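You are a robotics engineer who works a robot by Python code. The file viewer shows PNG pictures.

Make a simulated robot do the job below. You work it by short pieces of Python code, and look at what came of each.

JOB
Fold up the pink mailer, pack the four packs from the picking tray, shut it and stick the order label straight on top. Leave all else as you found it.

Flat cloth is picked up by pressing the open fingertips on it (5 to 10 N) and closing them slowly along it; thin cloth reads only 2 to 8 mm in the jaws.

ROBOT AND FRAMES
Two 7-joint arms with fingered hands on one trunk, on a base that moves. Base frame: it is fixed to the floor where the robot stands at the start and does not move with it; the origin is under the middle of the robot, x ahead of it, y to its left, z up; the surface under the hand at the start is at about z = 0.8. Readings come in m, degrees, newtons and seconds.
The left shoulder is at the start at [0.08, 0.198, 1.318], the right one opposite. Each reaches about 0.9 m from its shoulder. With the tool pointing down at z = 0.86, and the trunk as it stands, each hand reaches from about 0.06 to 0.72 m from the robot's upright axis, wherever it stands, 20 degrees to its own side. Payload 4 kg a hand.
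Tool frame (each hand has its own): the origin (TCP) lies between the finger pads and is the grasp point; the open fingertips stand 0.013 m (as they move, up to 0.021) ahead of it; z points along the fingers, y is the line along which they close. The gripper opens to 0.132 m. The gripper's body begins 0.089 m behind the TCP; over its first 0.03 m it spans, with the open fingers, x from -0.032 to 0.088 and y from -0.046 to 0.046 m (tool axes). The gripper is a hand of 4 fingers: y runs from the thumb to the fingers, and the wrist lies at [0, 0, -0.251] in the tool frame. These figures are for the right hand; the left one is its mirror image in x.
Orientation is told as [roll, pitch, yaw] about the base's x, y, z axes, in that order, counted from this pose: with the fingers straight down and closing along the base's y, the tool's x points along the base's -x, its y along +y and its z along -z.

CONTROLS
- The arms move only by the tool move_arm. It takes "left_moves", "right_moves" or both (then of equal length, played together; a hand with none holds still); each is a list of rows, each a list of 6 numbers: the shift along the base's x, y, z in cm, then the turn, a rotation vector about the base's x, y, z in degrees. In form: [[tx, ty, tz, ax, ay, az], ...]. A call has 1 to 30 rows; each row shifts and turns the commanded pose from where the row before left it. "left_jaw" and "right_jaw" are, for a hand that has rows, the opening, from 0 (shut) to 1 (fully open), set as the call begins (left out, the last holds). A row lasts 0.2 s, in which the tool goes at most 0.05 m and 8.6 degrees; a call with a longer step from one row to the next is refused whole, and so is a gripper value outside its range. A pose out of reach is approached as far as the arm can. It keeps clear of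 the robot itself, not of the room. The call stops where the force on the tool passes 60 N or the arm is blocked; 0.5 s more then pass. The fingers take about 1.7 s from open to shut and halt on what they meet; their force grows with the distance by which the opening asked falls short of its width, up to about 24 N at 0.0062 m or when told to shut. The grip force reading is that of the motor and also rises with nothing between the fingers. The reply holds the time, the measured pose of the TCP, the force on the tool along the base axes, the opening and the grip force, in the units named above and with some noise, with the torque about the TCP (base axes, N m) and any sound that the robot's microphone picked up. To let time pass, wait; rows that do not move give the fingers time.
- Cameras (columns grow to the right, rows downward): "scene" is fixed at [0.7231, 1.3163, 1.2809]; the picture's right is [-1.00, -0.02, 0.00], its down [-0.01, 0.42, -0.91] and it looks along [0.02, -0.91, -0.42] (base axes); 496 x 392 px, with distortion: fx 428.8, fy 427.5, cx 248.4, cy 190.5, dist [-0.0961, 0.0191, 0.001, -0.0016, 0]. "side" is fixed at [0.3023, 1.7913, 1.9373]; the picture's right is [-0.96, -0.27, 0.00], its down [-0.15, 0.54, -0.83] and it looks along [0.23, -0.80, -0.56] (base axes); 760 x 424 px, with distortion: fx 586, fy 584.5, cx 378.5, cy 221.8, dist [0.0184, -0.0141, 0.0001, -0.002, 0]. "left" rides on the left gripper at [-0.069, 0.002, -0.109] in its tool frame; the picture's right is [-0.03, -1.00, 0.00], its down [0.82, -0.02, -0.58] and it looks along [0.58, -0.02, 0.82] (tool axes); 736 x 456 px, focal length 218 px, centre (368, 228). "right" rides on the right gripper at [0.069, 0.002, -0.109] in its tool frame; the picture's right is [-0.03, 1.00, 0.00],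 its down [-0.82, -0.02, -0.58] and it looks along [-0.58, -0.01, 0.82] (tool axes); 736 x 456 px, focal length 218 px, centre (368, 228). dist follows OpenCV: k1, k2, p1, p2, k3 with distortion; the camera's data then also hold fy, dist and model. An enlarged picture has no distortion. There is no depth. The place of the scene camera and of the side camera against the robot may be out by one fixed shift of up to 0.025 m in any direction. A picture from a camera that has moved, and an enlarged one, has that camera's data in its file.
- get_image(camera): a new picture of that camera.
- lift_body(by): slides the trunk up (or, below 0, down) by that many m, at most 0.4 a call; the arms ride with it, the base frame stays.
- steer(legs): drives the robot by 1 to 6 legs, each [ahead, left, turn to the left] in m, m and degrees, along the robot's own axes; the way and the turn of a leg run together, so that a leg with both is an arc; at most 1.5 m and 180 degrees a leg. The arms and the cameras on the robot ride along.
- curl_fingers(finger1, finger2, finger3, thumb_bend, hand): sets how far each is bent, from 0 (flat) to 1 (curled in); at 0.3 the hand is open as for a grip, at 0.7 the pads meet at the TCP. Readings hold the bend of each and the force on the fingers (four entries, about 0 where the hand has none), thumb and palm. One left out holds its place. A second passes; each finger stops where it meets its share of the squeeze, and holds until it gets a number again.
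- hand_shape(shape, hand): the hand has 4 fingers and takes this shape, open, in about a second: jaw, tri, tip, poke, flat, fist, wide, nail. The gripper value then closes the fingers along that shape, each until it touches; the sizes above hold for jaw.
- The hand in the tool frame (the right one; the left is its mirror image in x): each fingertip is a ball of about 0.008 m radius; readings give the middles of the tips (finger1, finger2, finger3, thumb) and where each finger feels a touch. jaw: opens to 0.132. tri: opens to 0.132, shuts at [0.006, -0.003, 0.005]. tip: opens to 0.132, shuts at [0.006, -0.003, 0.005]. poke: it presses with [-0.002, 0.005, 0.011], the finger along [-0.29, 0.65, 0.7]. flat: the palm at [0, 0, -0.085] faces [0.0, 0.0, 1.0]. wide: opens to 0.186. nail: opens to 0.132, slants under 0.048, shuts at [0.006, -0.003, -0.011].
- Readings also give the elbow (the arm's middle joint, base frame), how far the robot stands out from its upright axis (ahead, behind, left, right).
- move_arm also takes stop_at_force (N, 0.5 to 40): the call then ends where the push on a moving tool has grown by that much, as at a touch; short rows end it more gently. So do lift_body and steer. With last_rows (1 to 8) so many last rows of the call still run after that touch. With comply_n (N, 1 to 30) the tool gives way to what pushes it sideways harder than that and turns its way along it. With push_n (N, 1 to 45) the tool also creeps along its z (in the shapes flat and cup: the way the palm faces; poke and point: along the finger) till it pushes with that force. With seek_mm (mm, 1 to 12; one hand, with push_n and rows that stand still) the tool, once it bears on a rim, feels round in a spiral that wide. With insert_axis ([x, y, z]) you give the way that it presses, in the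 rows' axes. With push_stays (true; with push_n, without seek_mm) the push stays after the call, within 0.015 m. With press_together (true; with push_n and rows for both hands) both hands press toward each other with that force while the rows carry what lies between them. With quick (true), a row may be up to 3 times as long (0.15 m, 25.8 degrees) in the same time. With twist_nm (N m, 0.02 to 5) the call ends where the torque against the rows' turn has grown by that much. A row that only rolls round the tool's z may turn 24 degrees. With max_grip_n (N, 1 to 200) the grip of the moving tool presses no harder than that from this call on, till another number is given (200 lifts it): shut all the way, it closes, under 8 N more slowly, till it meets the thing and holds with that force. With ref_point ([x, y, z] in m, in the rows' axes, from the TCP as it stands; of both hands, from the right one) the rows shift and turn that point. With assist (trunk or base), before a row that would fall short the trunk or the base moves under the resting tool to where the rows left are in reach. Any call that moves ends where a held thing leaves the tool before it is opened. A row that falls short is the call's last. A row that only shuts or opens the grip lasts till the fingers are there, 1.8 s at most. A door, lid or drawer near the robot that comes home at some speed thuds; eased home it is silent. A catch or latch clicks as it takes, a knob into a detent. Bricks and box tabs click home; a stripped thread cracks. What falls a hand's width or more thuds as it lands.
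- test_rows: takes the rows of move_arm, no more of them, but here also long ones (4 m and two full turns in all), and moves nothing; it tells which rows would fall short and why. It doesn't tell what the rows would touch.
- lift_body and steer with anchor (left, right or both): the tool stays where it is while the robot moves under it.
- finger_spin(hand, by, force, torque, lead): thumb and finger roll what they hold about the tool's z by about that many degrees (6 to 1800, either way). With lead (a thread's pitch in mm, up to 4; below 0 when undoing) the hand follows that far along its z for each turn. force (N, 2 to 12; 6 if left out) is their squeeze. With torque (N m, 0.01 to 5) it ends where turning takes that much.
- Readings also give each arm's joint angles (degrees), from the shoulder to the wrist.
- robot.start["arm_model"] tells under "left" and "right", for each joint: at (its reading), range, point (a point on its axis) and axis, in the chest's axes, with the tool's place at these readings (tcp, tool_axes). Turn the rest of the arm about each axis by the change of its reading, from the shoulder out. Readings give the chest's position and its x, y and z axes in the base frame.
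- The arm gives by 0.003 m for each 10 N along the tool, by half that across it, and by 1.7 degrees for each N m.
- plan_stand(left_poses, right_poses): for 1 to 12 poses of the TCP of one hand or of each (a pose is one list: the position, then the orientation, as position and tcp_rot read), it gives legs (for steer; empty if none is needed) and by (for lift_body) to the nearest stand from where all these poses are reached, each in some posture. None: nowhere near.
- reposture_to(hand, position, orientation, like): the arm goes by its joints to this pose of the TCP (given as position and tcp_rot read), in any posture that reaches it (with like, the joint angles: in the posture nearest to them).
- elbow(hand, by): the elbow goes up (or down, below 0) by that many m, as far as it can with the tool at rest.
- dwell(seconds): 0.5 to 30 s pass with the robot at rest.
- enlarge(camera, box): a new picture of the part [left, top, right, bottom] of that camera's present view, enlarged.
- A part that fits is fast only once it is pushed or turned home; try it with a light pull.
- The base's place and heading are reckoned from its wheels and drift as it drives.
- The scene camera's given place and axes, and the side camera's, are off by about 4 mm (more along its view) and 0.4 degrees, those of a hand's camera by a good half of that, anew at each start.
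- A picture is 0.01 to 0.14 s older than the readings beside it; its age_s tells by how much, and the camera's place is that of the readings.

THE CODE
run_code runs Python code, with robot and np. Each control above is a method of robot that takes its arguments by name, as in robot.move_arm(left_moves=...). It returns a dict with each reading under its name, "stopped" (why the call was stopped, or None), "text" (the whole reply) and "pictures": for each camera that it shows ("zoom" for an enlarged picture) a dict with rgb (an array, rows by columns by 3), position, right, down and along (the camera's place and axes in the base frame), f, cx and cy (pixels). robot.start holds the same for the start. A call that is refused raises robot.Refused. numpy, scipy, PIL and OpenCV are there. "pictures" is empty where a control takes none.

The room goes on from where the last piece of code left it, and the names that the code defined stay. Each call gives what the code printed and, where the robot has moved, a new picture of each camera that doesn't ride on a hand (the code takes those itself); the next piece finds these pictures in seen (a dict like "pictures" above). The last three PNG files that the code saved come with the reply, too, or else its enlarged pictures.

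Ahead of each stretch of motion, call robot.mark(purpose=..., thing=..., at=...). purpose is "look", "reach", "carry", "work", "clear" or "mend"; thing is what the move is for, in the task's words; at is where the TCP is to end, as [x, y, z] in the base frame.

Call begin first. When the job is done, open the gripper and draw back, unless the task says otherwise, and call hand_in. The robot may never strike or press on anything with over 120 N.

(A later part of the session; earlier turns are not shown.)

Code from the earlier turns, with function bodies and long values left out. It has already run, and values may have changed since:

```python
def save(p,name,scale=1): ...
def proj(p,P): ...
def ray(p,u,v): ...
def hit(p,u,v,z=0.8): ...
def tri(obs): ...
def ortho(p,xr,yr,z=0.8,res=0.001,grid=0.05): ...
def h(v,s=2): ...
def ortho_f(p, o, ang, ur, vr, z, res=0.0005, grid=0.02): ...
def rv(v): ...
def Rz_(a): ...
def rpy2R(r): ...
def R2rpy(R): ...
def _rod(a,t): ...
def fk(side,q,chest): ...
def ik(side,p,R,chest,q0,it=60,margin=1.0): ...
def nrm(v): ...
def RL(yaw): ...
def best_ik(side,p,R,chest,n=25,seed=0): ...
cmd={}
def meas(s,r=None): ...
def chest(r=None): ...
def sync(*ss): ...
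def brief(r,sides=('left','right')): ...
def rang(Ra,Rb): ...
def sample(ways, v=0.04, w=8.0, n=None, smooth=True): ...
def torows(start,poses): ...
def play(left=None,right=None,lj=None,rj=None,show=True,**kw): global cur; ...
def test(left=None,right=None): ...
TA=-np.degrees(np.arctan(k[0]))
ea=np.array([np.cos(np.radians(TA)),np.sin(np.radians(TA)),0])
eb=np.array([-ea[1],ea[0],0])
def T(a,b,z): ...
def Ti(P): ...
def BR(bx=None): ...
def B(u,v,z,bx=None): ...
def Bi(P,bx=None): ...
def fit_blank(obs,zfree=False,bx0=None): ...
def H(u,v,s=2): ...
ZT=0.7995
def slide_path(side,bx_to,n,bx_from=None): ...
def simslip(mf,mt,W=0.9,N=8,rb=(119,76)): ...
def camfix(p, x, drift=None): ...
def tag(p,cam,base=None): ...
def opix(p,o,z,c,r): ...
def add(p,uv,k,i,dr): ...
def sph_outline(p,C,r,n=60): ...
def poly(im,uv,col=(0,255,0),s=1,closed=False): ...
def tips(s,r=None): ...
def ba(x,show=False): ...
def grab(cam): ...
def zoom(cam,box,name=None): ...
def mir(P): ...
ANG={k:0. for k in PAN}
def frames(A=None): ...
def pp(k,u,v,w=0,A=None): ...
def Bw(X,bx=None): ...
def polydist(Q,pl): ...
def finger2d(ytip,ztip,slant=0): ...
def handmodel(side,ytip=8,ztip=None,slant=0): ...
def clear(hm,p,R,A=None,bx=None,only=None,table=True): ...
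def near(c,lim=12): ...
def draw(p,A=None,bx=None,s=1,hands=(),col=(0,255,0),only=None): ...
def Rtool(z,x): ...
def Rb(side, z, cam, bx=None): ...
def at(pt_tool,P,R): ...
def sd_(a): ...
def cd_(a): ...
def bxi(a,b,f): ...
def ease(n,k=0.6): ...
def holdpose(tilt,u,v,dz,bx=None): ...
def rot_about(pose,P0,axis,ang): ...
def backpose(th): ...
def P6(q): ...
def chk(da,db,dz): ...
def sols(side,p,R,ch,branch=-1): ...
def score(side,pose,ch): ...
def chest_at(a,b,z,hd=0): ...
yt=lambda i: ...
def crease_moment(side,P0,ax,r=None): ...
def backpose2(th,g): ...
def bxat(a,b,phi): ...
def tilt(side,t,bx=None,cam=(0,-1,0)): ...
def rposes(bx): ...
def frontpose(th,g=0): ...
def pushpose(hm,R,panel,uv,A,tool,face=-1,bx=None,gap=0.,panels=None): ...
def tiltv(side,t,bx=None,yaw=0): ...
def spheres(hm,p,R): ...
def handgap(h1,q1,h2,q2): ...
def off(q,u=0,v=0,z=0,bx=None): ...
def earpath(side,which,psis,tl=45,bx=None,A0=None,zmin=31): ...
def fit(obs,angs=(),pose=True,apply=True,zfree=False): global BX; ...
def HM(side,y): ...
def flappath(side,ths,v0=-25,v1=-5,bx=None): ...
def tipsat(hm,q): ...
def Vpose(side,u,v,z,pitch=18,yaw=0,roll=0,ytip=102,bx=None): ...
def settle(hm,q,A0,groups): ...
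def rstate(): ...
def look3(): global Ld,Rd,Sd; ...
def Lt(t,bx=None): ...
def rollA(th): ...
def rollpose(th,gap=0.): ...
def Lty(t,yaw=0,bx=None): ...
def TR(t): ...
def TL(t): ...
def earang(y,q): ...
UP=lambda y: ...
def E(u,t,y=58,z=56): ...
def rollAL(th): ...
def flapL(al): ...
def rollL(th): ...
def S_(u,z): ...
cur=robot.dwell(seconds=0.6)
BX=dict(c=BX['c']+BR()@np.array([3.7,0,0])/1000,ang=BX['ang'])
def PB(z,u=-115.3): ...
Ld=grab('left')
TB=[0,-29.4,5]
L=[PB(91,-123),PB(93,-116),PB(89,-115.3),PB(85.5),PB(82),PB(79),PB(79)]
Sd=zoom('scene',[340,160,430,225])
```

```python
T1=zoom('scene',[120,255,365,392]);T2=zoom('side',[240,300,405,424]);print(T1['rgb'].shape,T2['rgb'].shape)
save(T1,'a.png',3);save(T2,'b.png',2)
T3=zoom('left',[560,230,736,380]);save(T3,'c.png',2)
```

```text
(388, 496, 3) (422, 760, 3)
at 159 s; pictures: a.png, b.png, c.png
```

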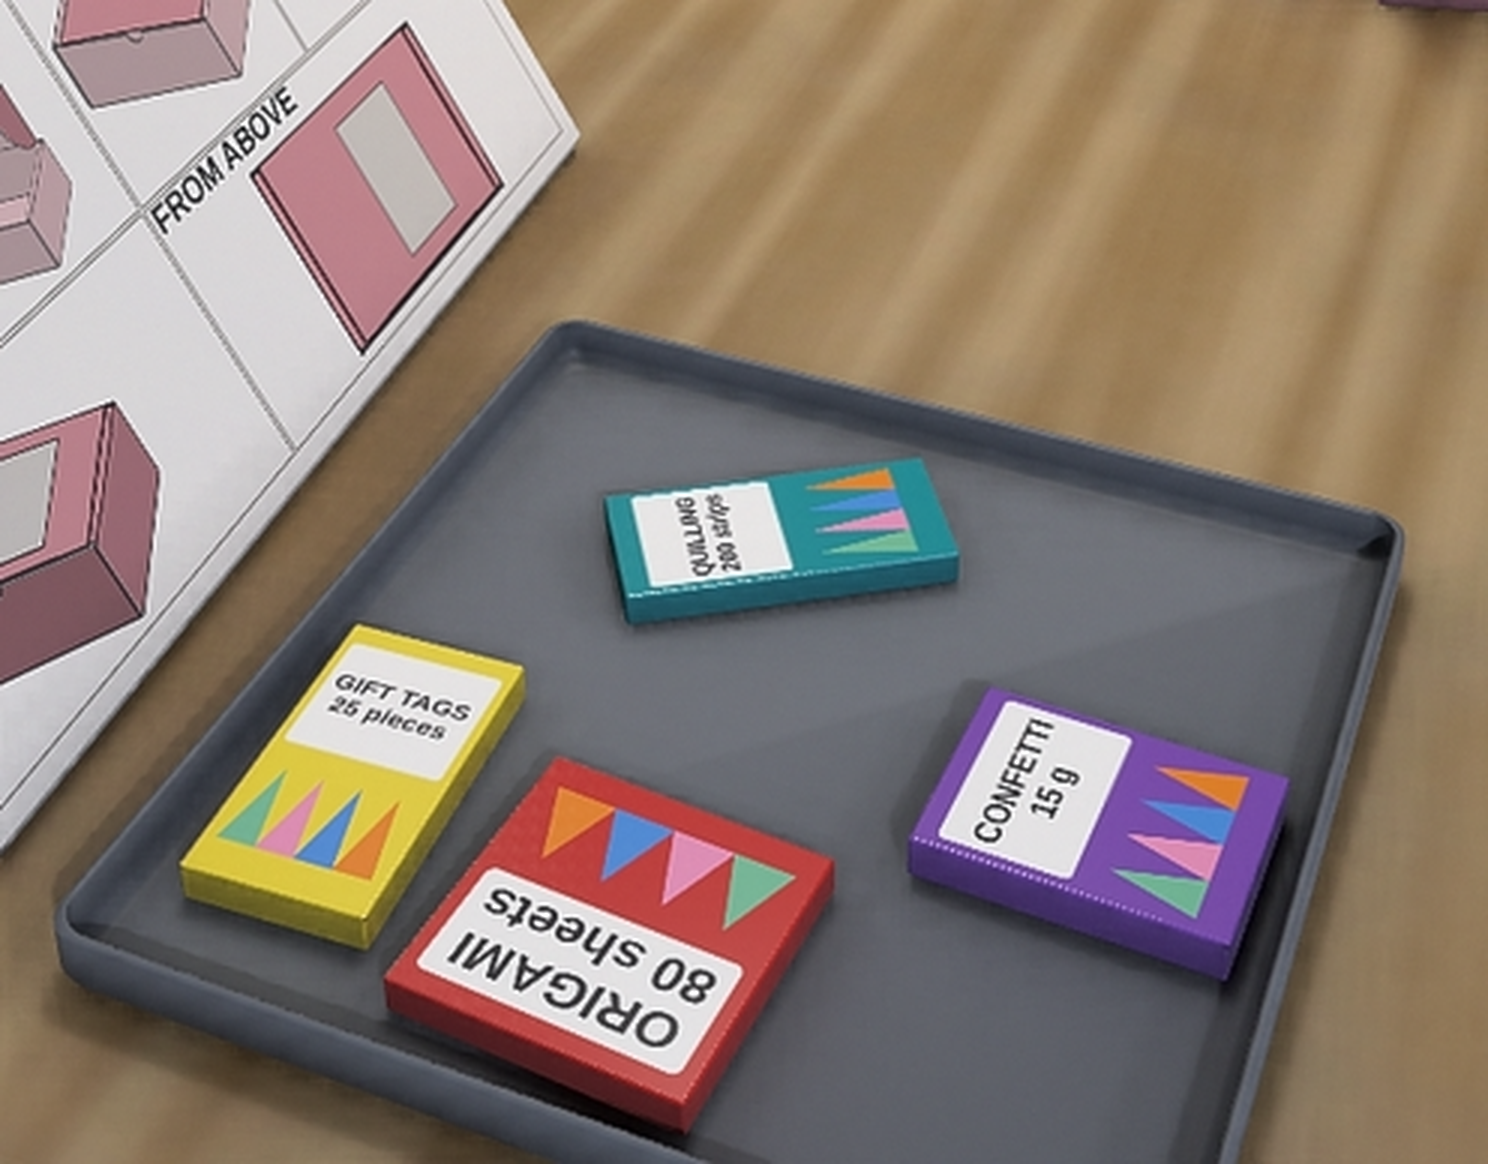

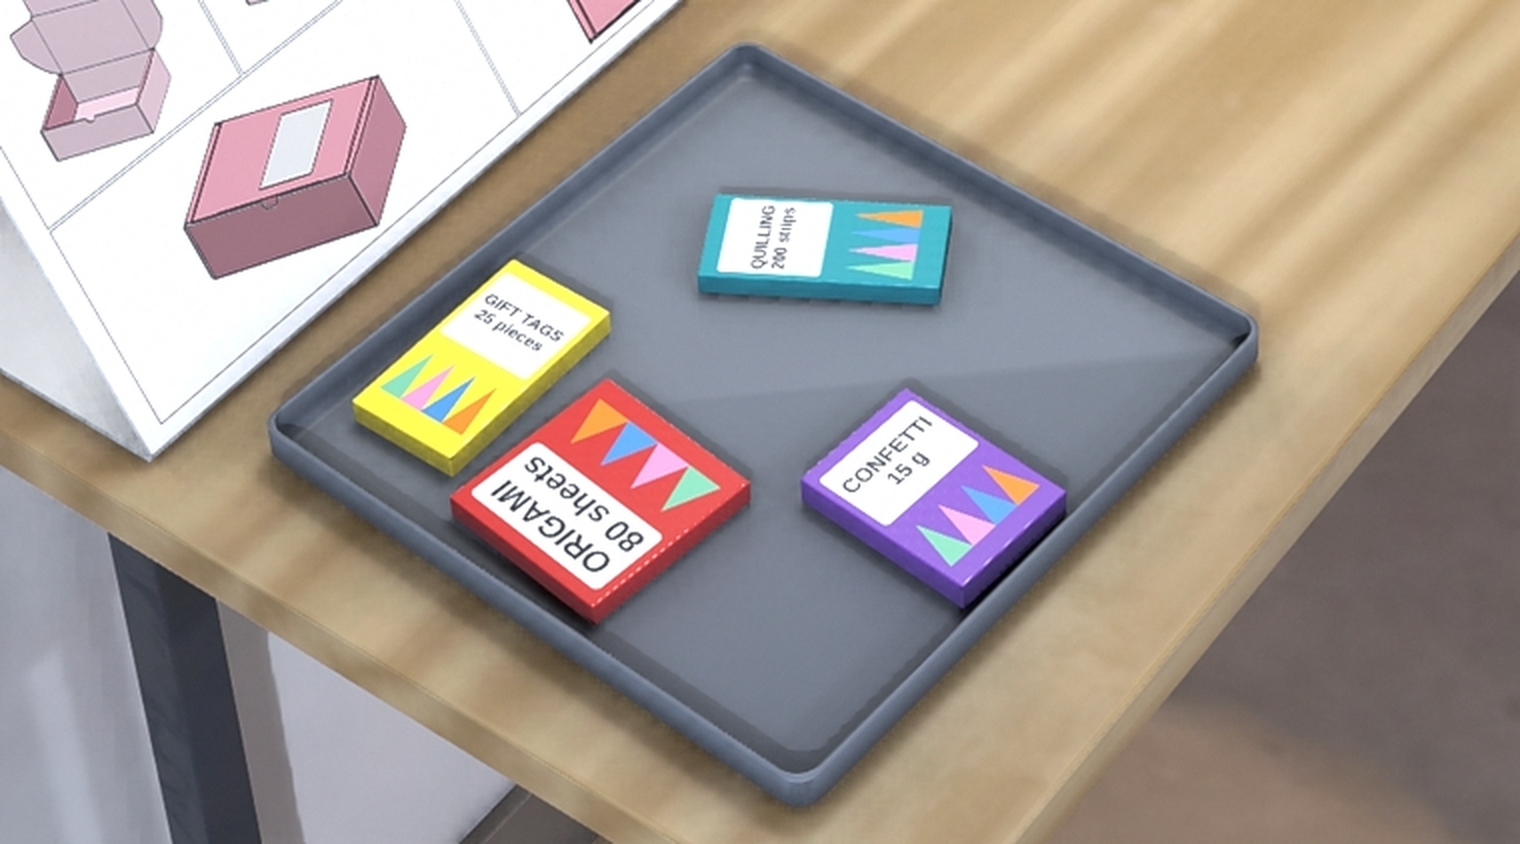

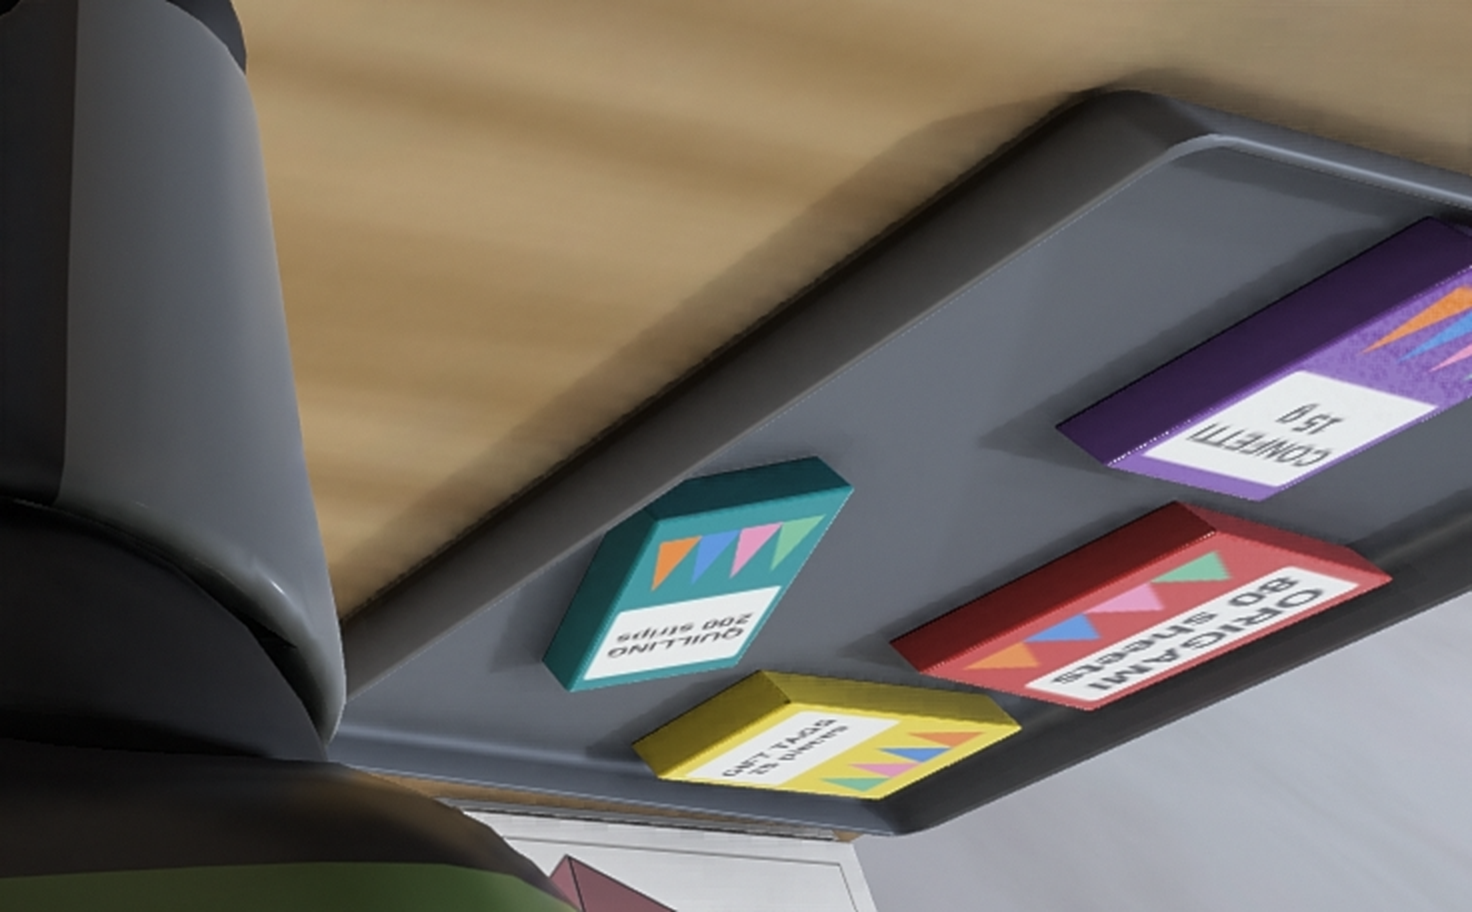

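```python
def t3(a=None,b=None,c=None):
    o=[]
    if a:o.append((T1,*H(*a,3)))
    if b:o.append((T2,*H(*b,2)))
    if c:o.append((T3,*H(*c,2)))
    X,r=tri(o);return np.round(Ti(X),1),r
C={'teal':[((604,496),(716,195),(571,691)),((920,459),(952,206),(659,519)),((958,553),(940,288),(853,488)),((626,596),(699,277),(737,665))],
'yellow':[((357,625),(513,259),(661,778)),((524,665),(609,311),(792,702)),((364,918),(450,458),(1020,727)),((181,866),(353,400),(880,798))],
'red':[((556,758),(609,379),(921,672)),((833,858),(749,481),(1216,533)),((686,1100),(594,605),(1392,578)),((386,977),(451,496),(1092,709))],
'purple':[((989,686),(906,388),(1110,466)),((1288,778),(1066,493),None),((1229,946),(963,587),None),((910,839),(803,479),(1268,499))]}
PK={}
for k,v in C.items():
    P=[t3(*x) for x in v];print(k,[p[0].tolist() for p in P],[float(np.abs(np.array(p[1])).max()) for p in P])
    Q=np.array([p[0] for p in P]);PK[k]=Q
    e=[Q[(i+1)%4,:2]-Q[i,:2] for i in range(4)];print('   centre',np.round(Q.mean(0),1),'sides',[round(float(np.linalg.norm(x)),1) for x in e],'dirs',[round(float(np.degrees(np.arctan2(x[1],x[0]))),1) for x in e])
print('bottoms',t3((958,581),(938,305),(818,458))[0],t3((833,885),(749,498),(1178,501))[0],t3((524,690),(609,330),(763,670))[0],t3((910,872),(803,497))[0])
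print('rim',t3((568,324),(745,46))[0],t3((1396,522),(1252,322),(1208,137))[0],t3((62,918),(274,421),(895,833))[0],t3(None,(798,776)) if 0 else np.round(Ti(hit(T2,*H(798,776),ZT+.02))))
print('board foot',np.round(Ti(hit(T2,*H(149,463),ZT))),np.round(Ti(hit(T1,*H(577,150,3),ZT))))
```

```text
teal [[269.7, 567.1, 14.4], [188.2, 519.1, 13.6], [166.3, 557.1, 13.6], [247.6, 605.1, 14.0]] [0.6, 1.0, 0.7, 0.8]
   centre [218.  562.1  13.9] sides [94.6, 43.9, 94.4, 44.0] dirs [-149.5, 120.0, 30.6, -59.8]
yellow [[312.0, 640.2, 15.6], [262.9, 640.0, 15.1], [264.0, 729.4, 14.6], [312.8, 729.5, 15.3]] [0.9, 0.9, 0.9, 1.4]
   centre [287.9 684.8  15.2] sides [49.1, 89.4, 48.8, 89.3] dirs [-179.8, 89.3, 0.1, -90.5]
red [[241.9, 666.1, 13.6], [165.8, 675.5, 13.7], [175.1, 751.5, 13.8], [251.5, 742.7, 14.1]] [1.2, 0.8, 1.2, 1.1]
   centre [208.6 709.   13.8] sides [76.7, 76.6, 76.9, 77.2] dirs [173.0, 83.0, -6.6, -97.1]
purple [[144.2, 608.3, 16.0], [65.0, 616.3, 16.0], [70.2, 673.1, 16.0], [148.8, 665.5, 15.9]] [0.8, 0.4, 1.1, 1.1]
   centre [107.  640.8  16. ] sides [79.6, 57.0, 79.0, 57.4] dirs [174.2, 84.8, -5.5, -94.6]
bottoms [166.5 557.8   4.5] [165.6 675.9   4.9] [263.1 640.4   5.7] [149.3 665.1   5. ]
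rim [313.2 493.5  16.7] [ 51.3 509.   18.1] [330.  753.8  16.7] [ 67. 772.  20.]
board foot [366. 784.  -0.] [364. 367.   0.]
at 159 s; pictures: none, as the robot has not moved
```

```python
P1=zoom('scene',[235,95,305,145]);P2=zoom('side',[398,135,468,185]);save(P1,'a.png',2);save(P2,'b.png',2)
```

```text
at 159 s; pictures: a.png, b.png
```

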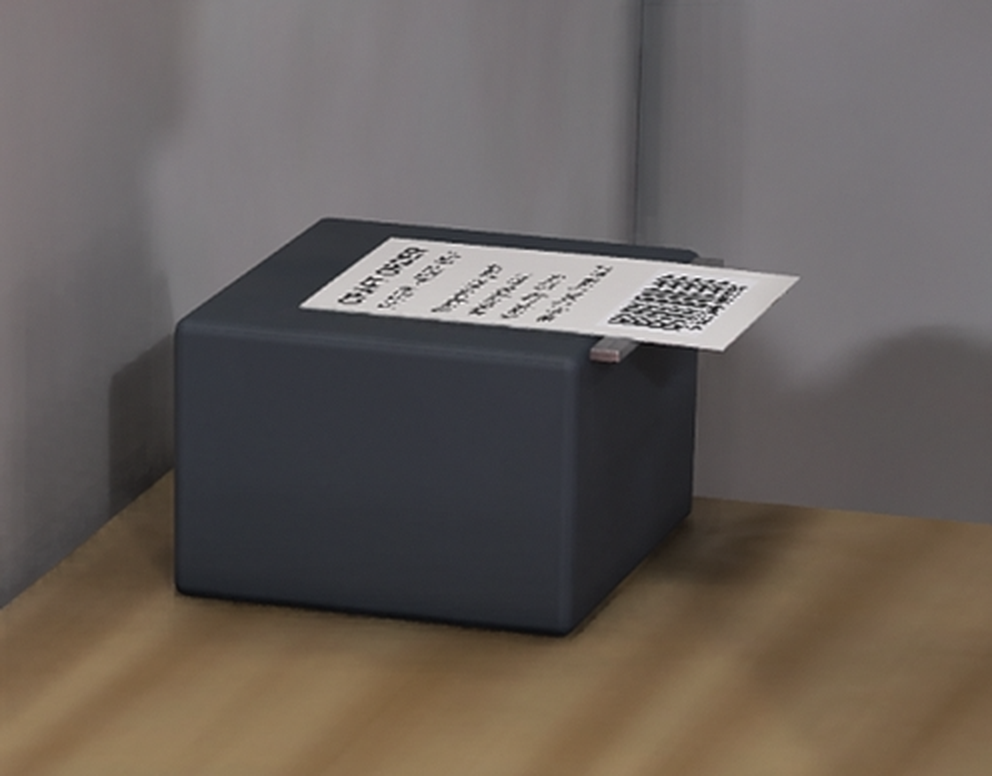

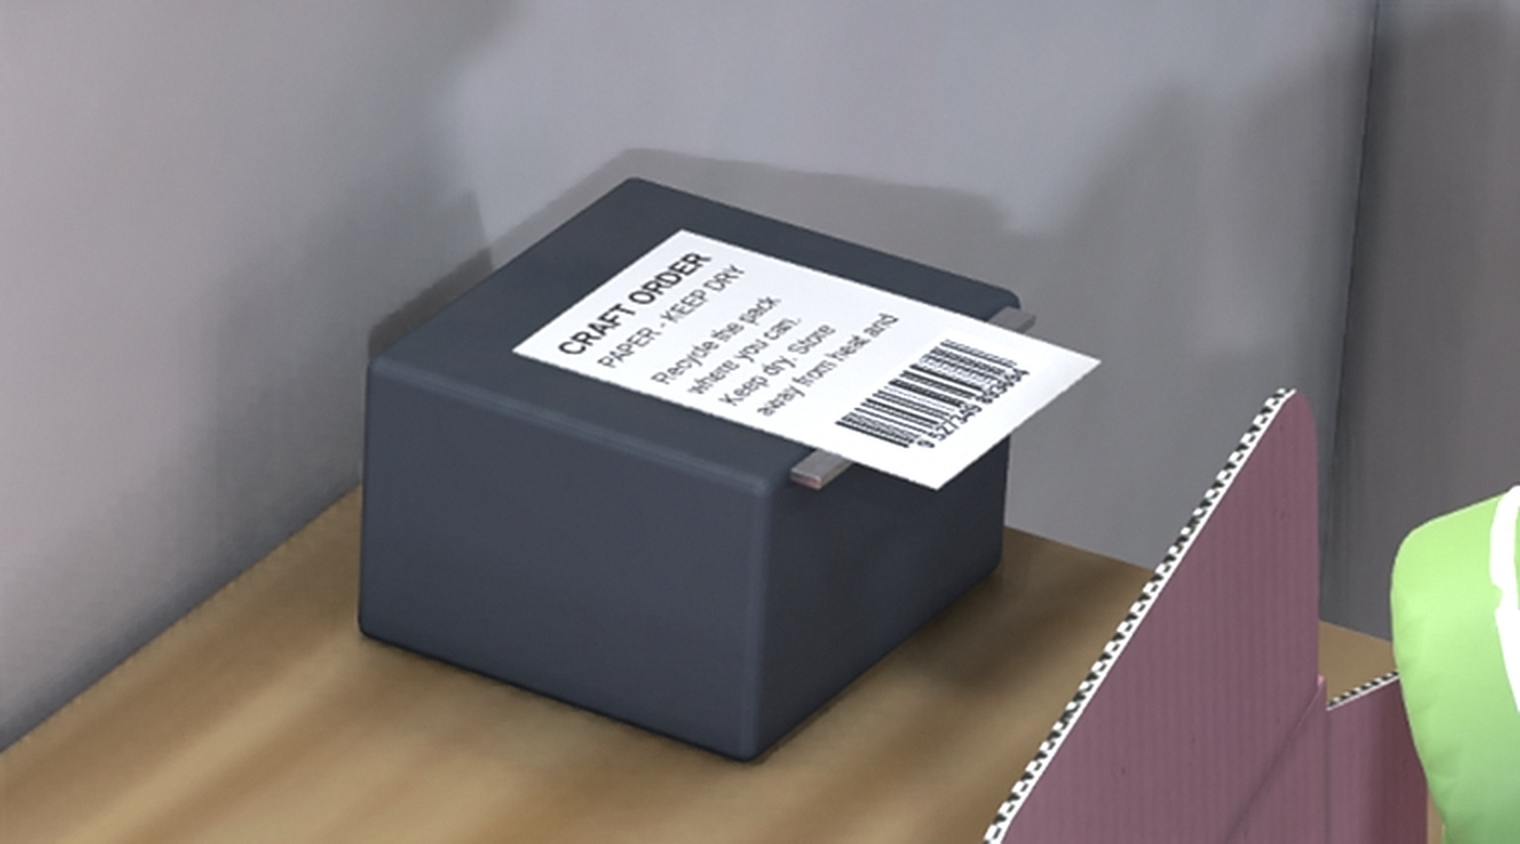

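```python
def t2(a,b): X,r=tri([(P1,*H(*a)),(P2,*H(*b))]);return np.round(Ti(X),1),float(np.abs(np.array(r)).max())
for a,b in (((388,237),(682,230)),((301,306),(513,350)),((723,351),(938,490)),((800,277),(1103,360)),((590,352),(791,473)),((566,636),(748,762)),((176,594),(360,634)),((692,515),(1001,570))): print(t2(a,b))
def Rdown(side,camdir_deg,tilt=0):
    c=Rz_(TA+camdir_deg)@np.array([1.,0,0]);z=np.array([0,0,-1.])
    return Rtool(z,c*(1 if side=='right' else -1))
PKS={'yellow':(287.9,684.8,179.4),'red':(208.6,709,173.2),'purple':(107,640.8,174.4),'teal':(218,562.1,210.5)}
for ra,rb,rz in ((-340,250,1.275),(-340,300,1.275),(-380,300,1.275),(-300,280,1.275),(-340,280,1.225)):
    ch=chest_at(ra,rb,rz);bx=bxat(105,270,0)
    print((ra,rb,rz),'pick',[score('left',(T(a,b,18),Rdown('left',d)),ch) for a,b,d in PKS.values()],'place',score('left',(B(0,10,20,bx),Lt(0,bx)),ch),score('left',(B(0,-10,150,bx),Lt(0,bx)),ch),
      'dust L',[score('left',(B(-u,v,165,bx),tiltv('left',65,bx)),ch) for u,v in((175,170),(120,95),(65,85))],'R',[score('right',(B(u,v,165,bx),tiltv('right',65,bx)),ch) for u,v in((175,170),(120,95),(65,85))])
```

```text
(array([ 501.5, -435.2,   74.1]), 1.2)
(array([ 501.8, -357.7,   74.8]), 0.4)
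(array([ 387.8, -355. ,   73.4]), 0.6)
(array([ 386.4, -432.1,   73.8]), 0.5)
(array([ 419.8, -343.8,   73.2]), 0.6)
(array([ 422.1, -336.1,   -0. ]), 0.5)
(array([ 529.8, -339.2,   -0.8]), 0.6)
(array([ 418.3, -451.5,   -0.3]), 0.5)
(-340, 250, 1.275) pick [25, 36, 31, 39] place 31 3 dust L [21, 21, 26] R [25, 27, 33]
(-340, 300, 1.275) pick [31, 40, 30, 38] place 33 6 dust L [26, 26, 35] R [20, 19, 27]
(-380, 300, 1.275) pick [-99, 36, 33, 35] place 37 12 dust L [25, 30, 37] R [-99, 21, 28]
(-300, 280, 1.275) pick [37, 38, 28, 35] place 30 1 dust L [20, 20, 29] R [16, 17, 24]
(-340, 280, 1.225) pick [34, 33, 20, 31] place 23 -99 dust L [20, 21, 27] R [17, 17, 25]
at 159 s; pictures: none, as the robot has not moved
```

```python
h30=HM('left',30);hRp=HM('right',42)
q0=cmd['left'];g=S_(-117,48)
Lg=sample([q0,(*off(q0,z=13),.012),(*S_(-110,99),.02),(*S_(-117,82),.02),(*g,.025)],v=.025)
r0=cmd['right'];park=(T(-55,-190,150),tiltv('right',35,bxat(0,0,0)))
Rr=sample([r0,(*off(r0,z=16),.012),(*off(r0,z=75,v=-6,u=8),.04),(*off(r0,z=125,v=-30,u=40),.04),park],v=.045,w=8)
print(len(Lg),len(Rr))
for q in Lg: print('L',np.round(Bi(q[0])),near(clear(h30,*q),8))
for i,q in enumerate(Rr): print('R',np.round(Bi(q[0])),near(clear(hRp,*q),14),handgap(h30,Lg[min(i,len(Lg)-1)],hRp,q)[0])
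test(left=Lg,right=Rr)
bxF=bxat(125,275,0);sv=cmd['left'];cmd['left']=g;mv=slide_path('left',bxF,10);cmd['left']=sv
test(left=Lg+mv)
```

```text
5 10
L [-86.   0.  96.] {'sL': (2.1, 'thT'), 'iL': (3.7, 'thT'), 'oL': (3.9, 'f3T')}
L [-100.    0.  103.] {}
L [-114.    0.   99.] {}
L [-117.    0.   77.] {}
L [-117.    0.   53.] {}
R [22.  0. 21.] {'base': (-2.0, 'f2T'), 'table': (1.0, 'f2T'), 'front': (13.6, 'f3p'), 'back': (13.6, 'f2p')} 19
R [22.  0. 38.] {} 36
R [26. -3. 73.] {} 60
R [ 35. -10. 105.] {} 66
R [ 52. -23. 133.] {} 88
R [ 73. -38. 142.] {} 112
R [ 96. -57. 145.] {} 137
R [123. -80. 148.] {} 166
R [ 154. -106.  149.] {} 202
R [ 188. -136.  150.] {} 243
every row is in reach
left fingertips at the last pose, as now bent (base frame): [[0.392, 0.384, 0.848], [0.428, 0.38, 0.848], [0.434, 0.436, 0.848], [0.398, 0.442, 0.848]]
right fingertips at the last pose, as now bent (base frame): [[0.288, 0.127, 0.956], [0.278, 0.099, 0.935], [0.199, 0.125, 0.935], [0.208, 0.153, 0.956]]
every row is in reach
left fingertips at the last pose, as now bent (base frame): [[0.563, 0.603, 0.848], [0.597, 0.593, 0.848], [0.614, 0.646, 0.848], [0.579, 0.659, 0.848]]
at 159 s; pictures: scene, side
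```

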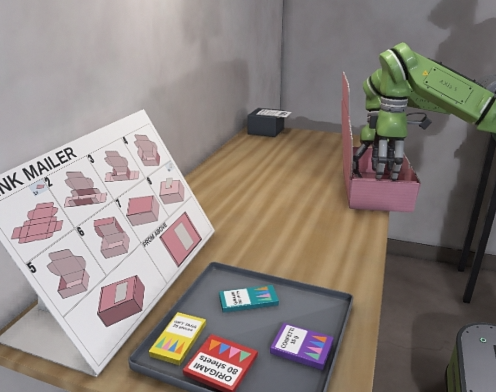

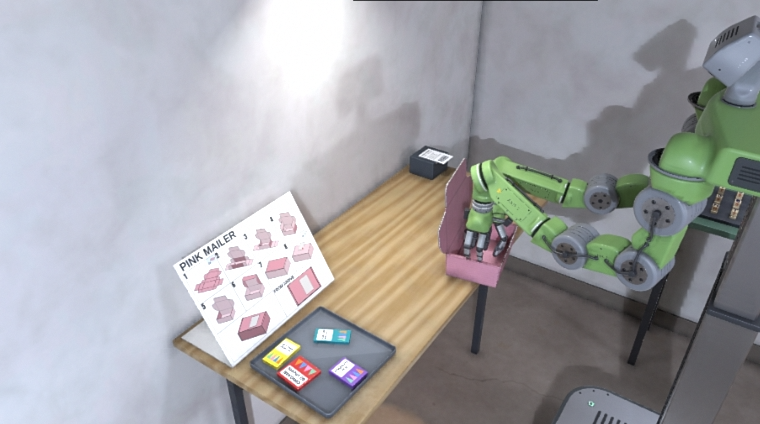

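```python
Rr2=[r0]+Rr
robot.mark(purpose='reach',thing='left wall of the pink mailer',at=[float(x) for x in g[0]])
play(left=Lg,right=Rr2[:5],show=False);print(cur['stopped'],cur['left_finger forces'])
play(left=[g],right=Rr2[5:],lj=0.0,max_grip_n=200);print([np.round(Bi(t),1) for t in tips('left')],cur['left_finger_force'])
```

```text
None [0.0, 0.1, 0.1, 0.1, 0.0, 0.0]
t=163.1 stopped=None
 left p=[0.413, 0.4099, 0.8527] rot=[0.0, 0.1, 173.2] F=[0.6, 0.4, 0.8] M=[-0.03, -0.03, 0.02] gap=0.007 fingerF=[0.6, 1.0, 1.2, 0.0, 0.6, 0.0] q=[-9, 0, 57, 51, 52, -137, -19]
 right p=[0.2434, 0.123, 0.9519] rot=[0.3, 34.8, -107.4] F=[0.8, 0.6, 0.0] M=[-0.01, -0.02, -0.02] gap=0.069 fingerF=[0.0, 0.1, 0.0, 0.0, 0.0, 0.0] q=[20, -22, 92, 38, 105, -158, 62]
  left_touch: [[-0.0185, 0.005, 0.0063], [0.0181, 0.0052, 0.0059], [0.0191, -0.0051, 0.0057], [-0.0195, -0.0045, 0.0048]]
  left joints allow a turn about the tool's z of: [170.0, -200.0]
  right joints allow a turn about the tool's z of: [110.0, -240.0]
  err left [-1.2 -1.6  0.2] mm 0.3 deg
  err right [-1.2 -1.1  2.4] mm 0.4 deg
[array([-103.5,  -18.4,   47.6]), array([-103.3,   17.2,   46.9]), array([-127.3,   17.2,   47.1]), array([-126.4,  -19.7,   48.2])] 11.9
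at 163 s; pictures: scene, side
```

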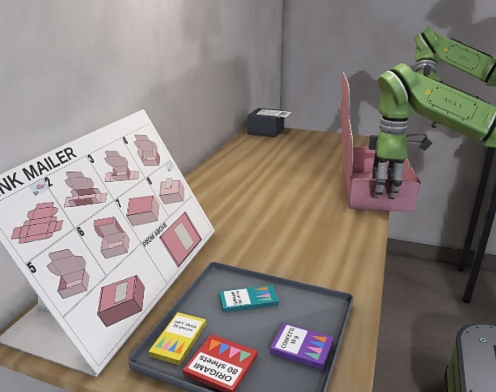

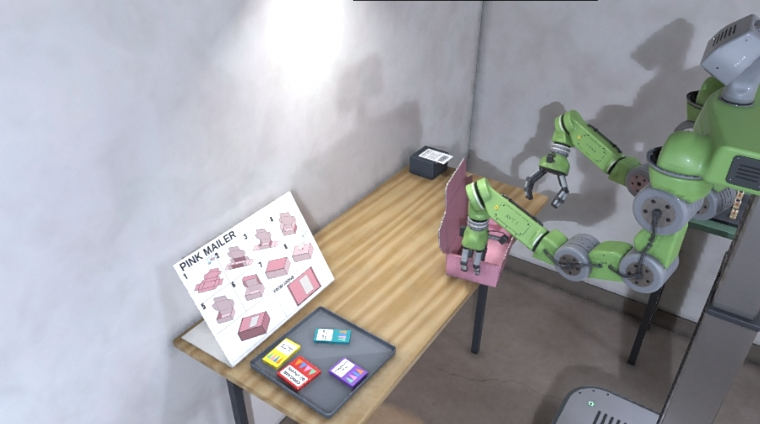

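```python
mv=slide_path('left',bxF,12);mv=[(p+[0,0,0.0015*min(1,(i+1)/2,(len(mv)-1-i)/2)],R) for i,(p,R) in enumerate(mv)]
robot.mark(purpose='carry',thing='pink mailer',at=[float(x) for x in mv[-1][0]])
play(left=[g]+mv);BX=bxF;print([np.round(Bi(t),1) for t in tips('left')],cur['left_finger_force'])
Sd=zoom('scene',[230,100,400,260]);save(draw(Sd,s=2,only=['oL','front','lid','dL','tuck'],hands=('left',)),'b.png')
S2=zoom('side',[330,170,520,350]);save(draw(S2,s=2,only=['oL','front','lid','dL','tuck','dR','iR'],hands=('left',)),'a.png')
```

```text
t=166.9 stopped=None
 left p=[0.5896, 0.6238, 0.8525] rot=[0.2, 0.2, 162.6] F=[-0.6, -0.1, -1.0] M=[-0.01, 0.02, -0.02] gap=0.006 fingerF=[21.2, 22.7, 21.8, 0.0, 22.2, 0.0] q=[19, 43, 19, 35, 41, -119, -68]
  left_touch: [[-0.0193, 0.0041, 0.0039], [0.0176, 0.004, 0.0056], [0.0187, -0.0058, 0.0058], [-0.0193, -0.0053, 0.0032]]
  left joints allow a turn about the tool's z of: [100.0, -240.0]
  err left [-0.3 -2.2  0. ] mm 0.3 deg
[array([-105.8,  -17.2,   48.4]), array([-106.8,   19.3,   48.1]), array([-124.7,   17.7,   49.1]), array([-124. ,  -17.7,   49.2])] 24.2
at 167 s; pictures: scene, side, b.png, a.png
```

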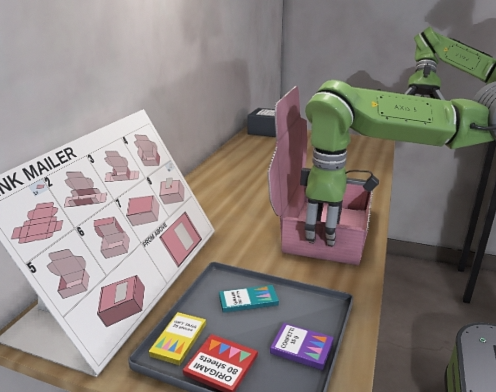

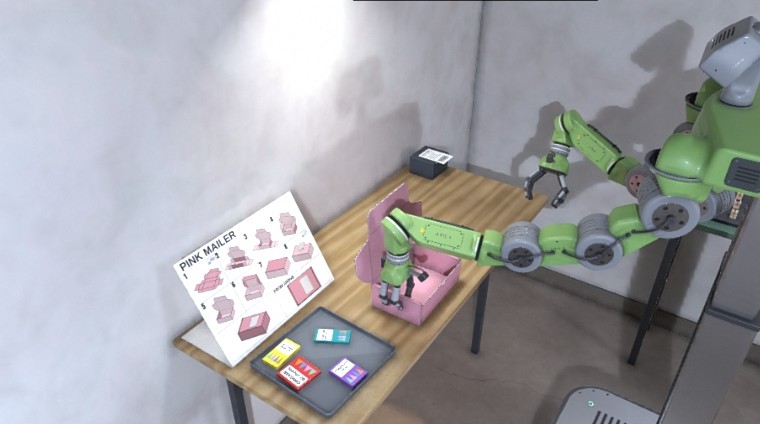

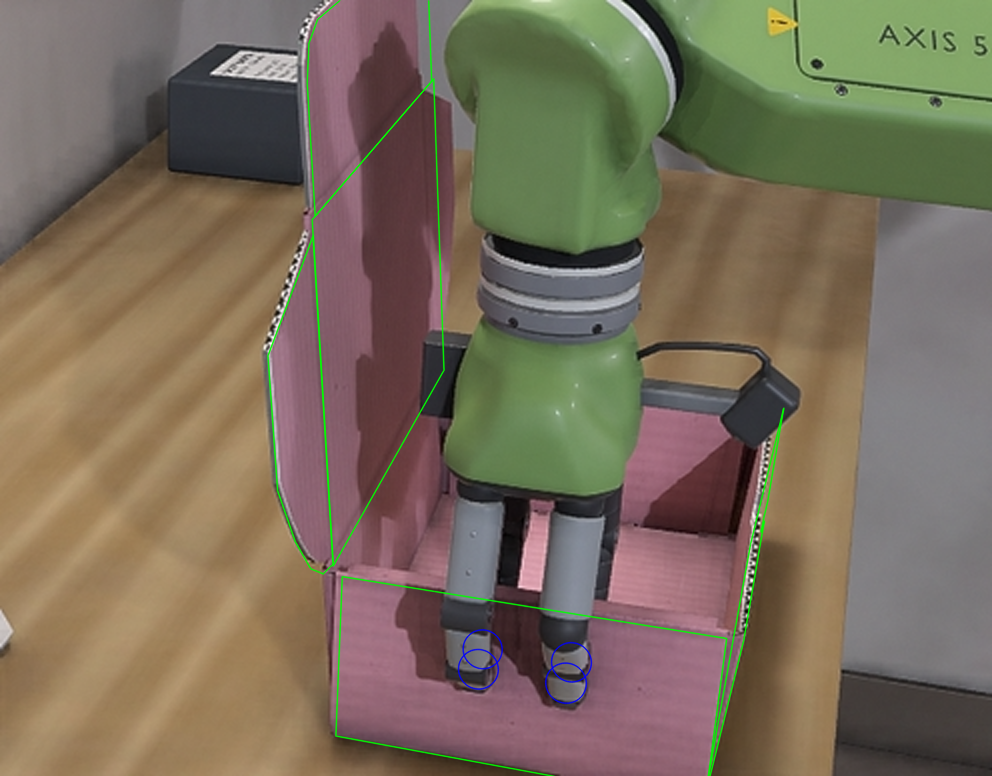

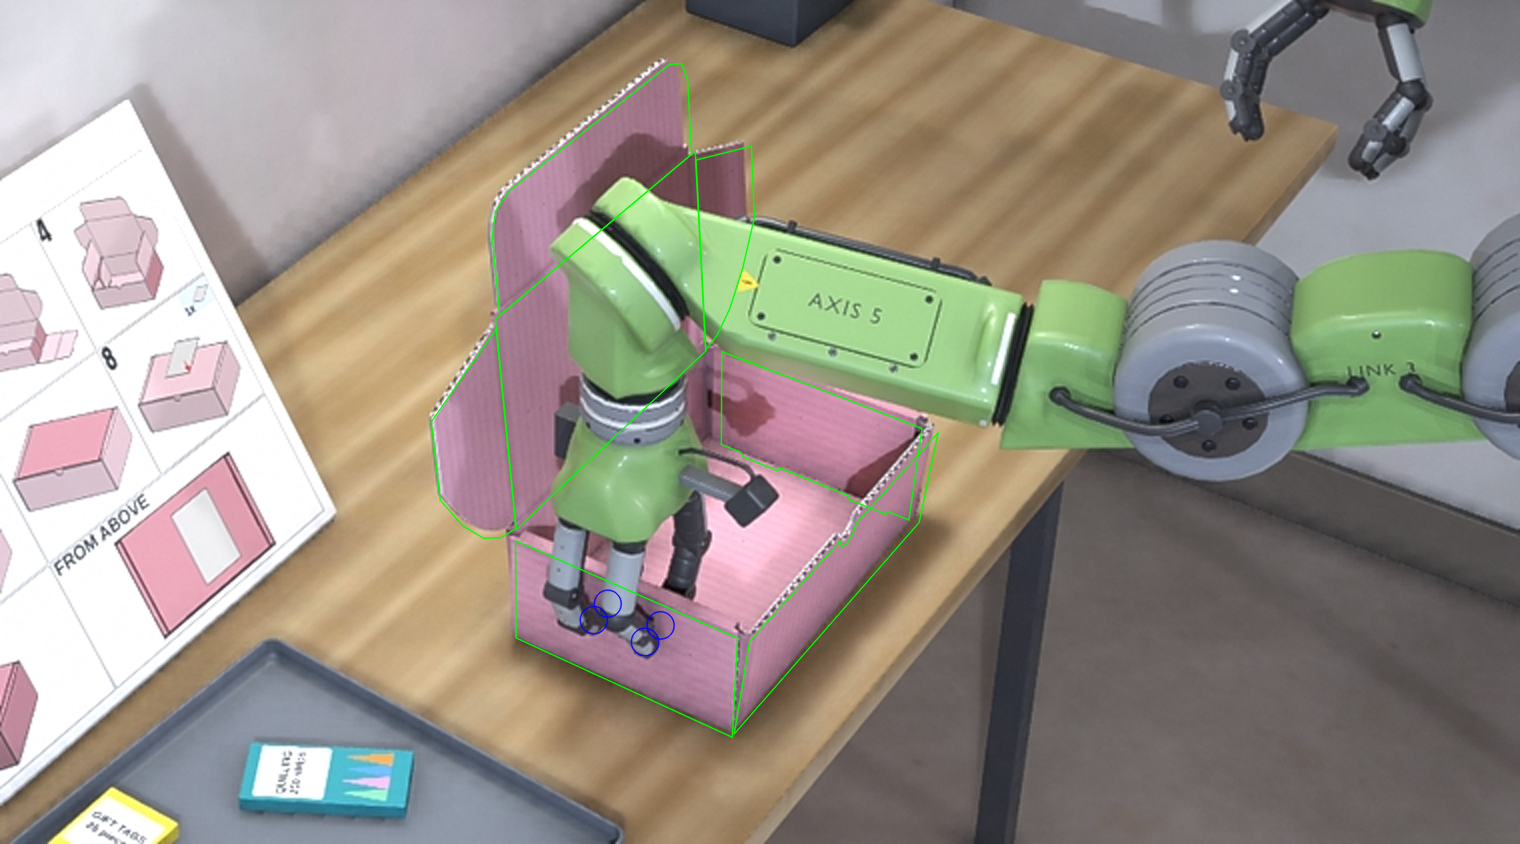

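```python
q0=cmd['left'];endL=(T(62,398,118),Rdown('left',179.4))
L=[q0]+sample([q0,(*off(q0,z=45),.03),(*off(q0,z=62,v=-25),.035),endL],v=.035)
h56=HM('left',56)
print([min(v[0] for v in clear(h56,*q).values()) for q in L])
print([min(v[0] for v in clear(h56,endL[0]+f*(0.167*ea+0.27*eb),endL[1]).values()) for f in np.linspace(0,1,9)])
print([min(v[0] for v in clear(hRp,park[0]+f*(0.167*ea+0.27*eb),park[1]).values()) for f in np.linspace(0,1,5)])
robot.mark(purpose='clear',thing='pink mailer',at=[float(x) for x in endL[0]])
play(left=L,lj=0.545)
d=Rz_(-cur['robot x, y, heading'][2])@(0.167*ea+0.27*eb);print(d)
if not cur['stopped']:
    robot.mark(purpose='reach',thing='gift tags pack',at=[float(x) for x in endL[0]+0.167*ea+0.27*eb])
    cur=robot.steer(legs=[[float(d[0]),float(d[1]),0.]]);brief(cur);sync()
    print(np.round(Ti(chest()[0])),cur['robot x, y, heading'],np.round(Ti(meas('left')[0])),np.round(Ti(meas('right')[0])))
    Ld=grab('left');save(Ld,'a.png',2)
```

```text
[37.0, 43.1, 47.0, 37.6, 27.2]
[27.2, 27.0, 27.5, 49.7, 45.8, 53.2, 79.4, 105.0, 105.0]
[128.2, 127.6, 127.6, 113.7, 47.9]
t=170.2 stopped=None
 left p=[0.532, 0.648, 0.9171] rot=[0.0, 0.4, 162.0] F=[0.0, -0.2, 0.4] M=[-0.01, 0.02, -0.01] gap=0.101 fingerF=[0.0, 0.0, 0.1, 0.1, 0.0, 0.0] q=[21, 23, 44, 45, 58, -146, -53]
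  left joints allow a turn about the tool's z of: [130.0, -240.0]
  err left [ 0.5 -2.5 -0.4] mm 0.4 deg
[0.1638 0.2719 0.    ]
t=172.9 stopped=None
 left p=[0.7737, 0.855, 0.9177] rot=[0.2, 0.1, 162.0] F=[0.1, 0.6, -0.1] M=[0.03, 0.01, -0.03] gap=0.101 fingerF=[0.0, 0.0, 0.0, 0.0, 0.1, 0.0] q=[22, 23, 44, 45, 59, -146, -53]
 right p=[0.4852, 0.3297, 0.952] rot=[0.1, 34.7, -107.4] F=[-0.8, -0.1, -0.1] M=[0.0, -0.05, -0.03] gap=0.069 fingerF=[0.1, 0.0, 0.1, 0.0, 0.1, 0.1] q=[20, -22, 93, 38, 105, -158, 62]
[-346.  278.  476.] [0.1022, 0.6633, -17.8] [232. 665. 118.] [113.  78. 152.]
at 173 s; pictures: scene, side, a.png
```

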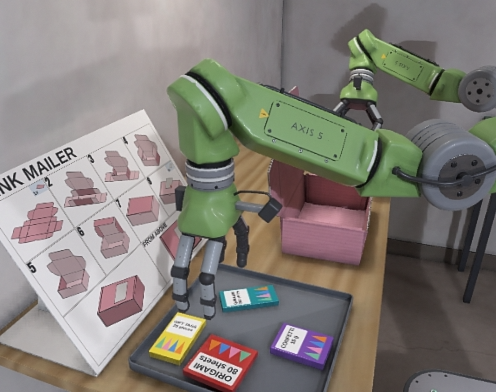

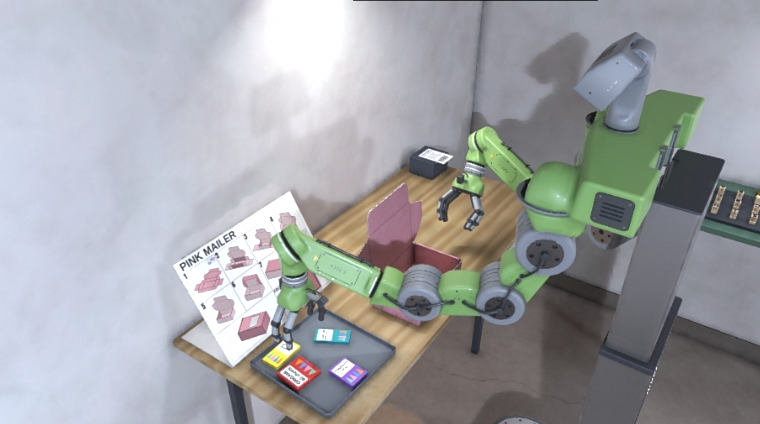

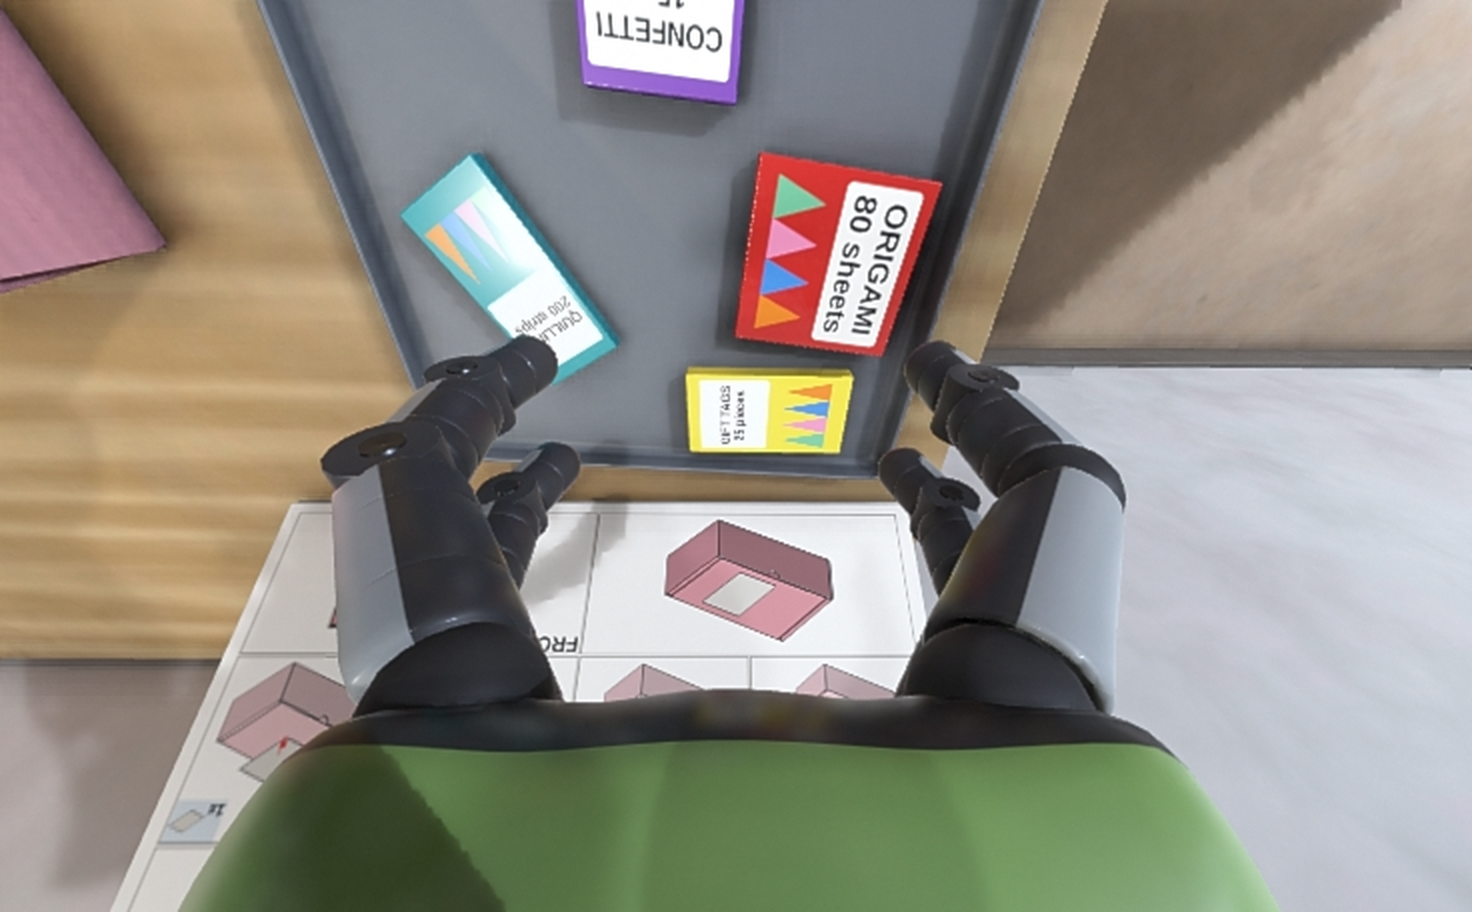

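```python
M=[((761,153),PK['red'][1]),((942,182),PK['red'][2]),((881,355),PK['red'][3]),((737,338),PK['red'][0]),((686,375),PK['yellow'][1]),((854,377),PK['yellow'][2]),((839,452),PK['yellow'][3]),((691,452),PK['yellow'][0]),((401,215),PK['teal'][1]),((473,154),PK['teal'][2]),((617,347),PK['teal'][3]),((584,85),PK['purple'][0]),((737,101),PK['purple'][3])]
D=[]
for uv,Q in M:
    X=Ti(hit(Ld,*H(*uv),ZT+Q[2]/1000));D.append(X-Q);print(np.round(Q),np.round(X-Q,1))
print(np.mean(D,0))
print('box corner',np.round(Bi(hit(Ld,*H(165,246),ZT+.001)),1))
Sd=zoom('scene',[150,220,270,340]);save(draw(Sd,s=2,only=['oL'],hands=('left',)),'b.png')
S2=zoom('side',[250,290,350,370]);save(draw(S2,s=2,only=['oL'],hands=('left',)),'a.png')
print(cur['left_fingertips'])
```

```text
[166. 676.  14.] [-0.2  1.6  0. ]
[175. 752.  14.] [-0.2  1.9  0. ]
[252. 743.  14.] [-0.1  0.6  0. ]
[242. 666.  14.] [ 1.2  2.  -0. ]
[263. 640.  15.] [0.3 1.1 0. ]
[264. 729.  15.] [-0.2  1.8 -0. ]
[313. 730.  15.] [-0.2  0.7 -0. ]
[312. 640.  16.] [ 1.1  1.  -0. ]
[188. 519.  14.] [ 1.   2.1 -0. ]
[166. 557.  14.] [ 0.7  3.  -0. ]
[248. 605.  14.] [0.7 1.2 0. ]
[144. 608.  16.] [1.1 1.7 0. ]
[149. 666.  16.] [0.6 1.6 0. ]
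[ 0.4583  1.5523 -0.    ]
box corner [-119.3   79.9    1. ]
[[-0.0187, 0.0581, 0.0051], [0.0189, 0.0591, 0.0058], [0.0186, -0.0584, 0.0051], [-0.0191, -0.0587, 0.0061]]
at 173 s; pictures: b.png, a.png
```

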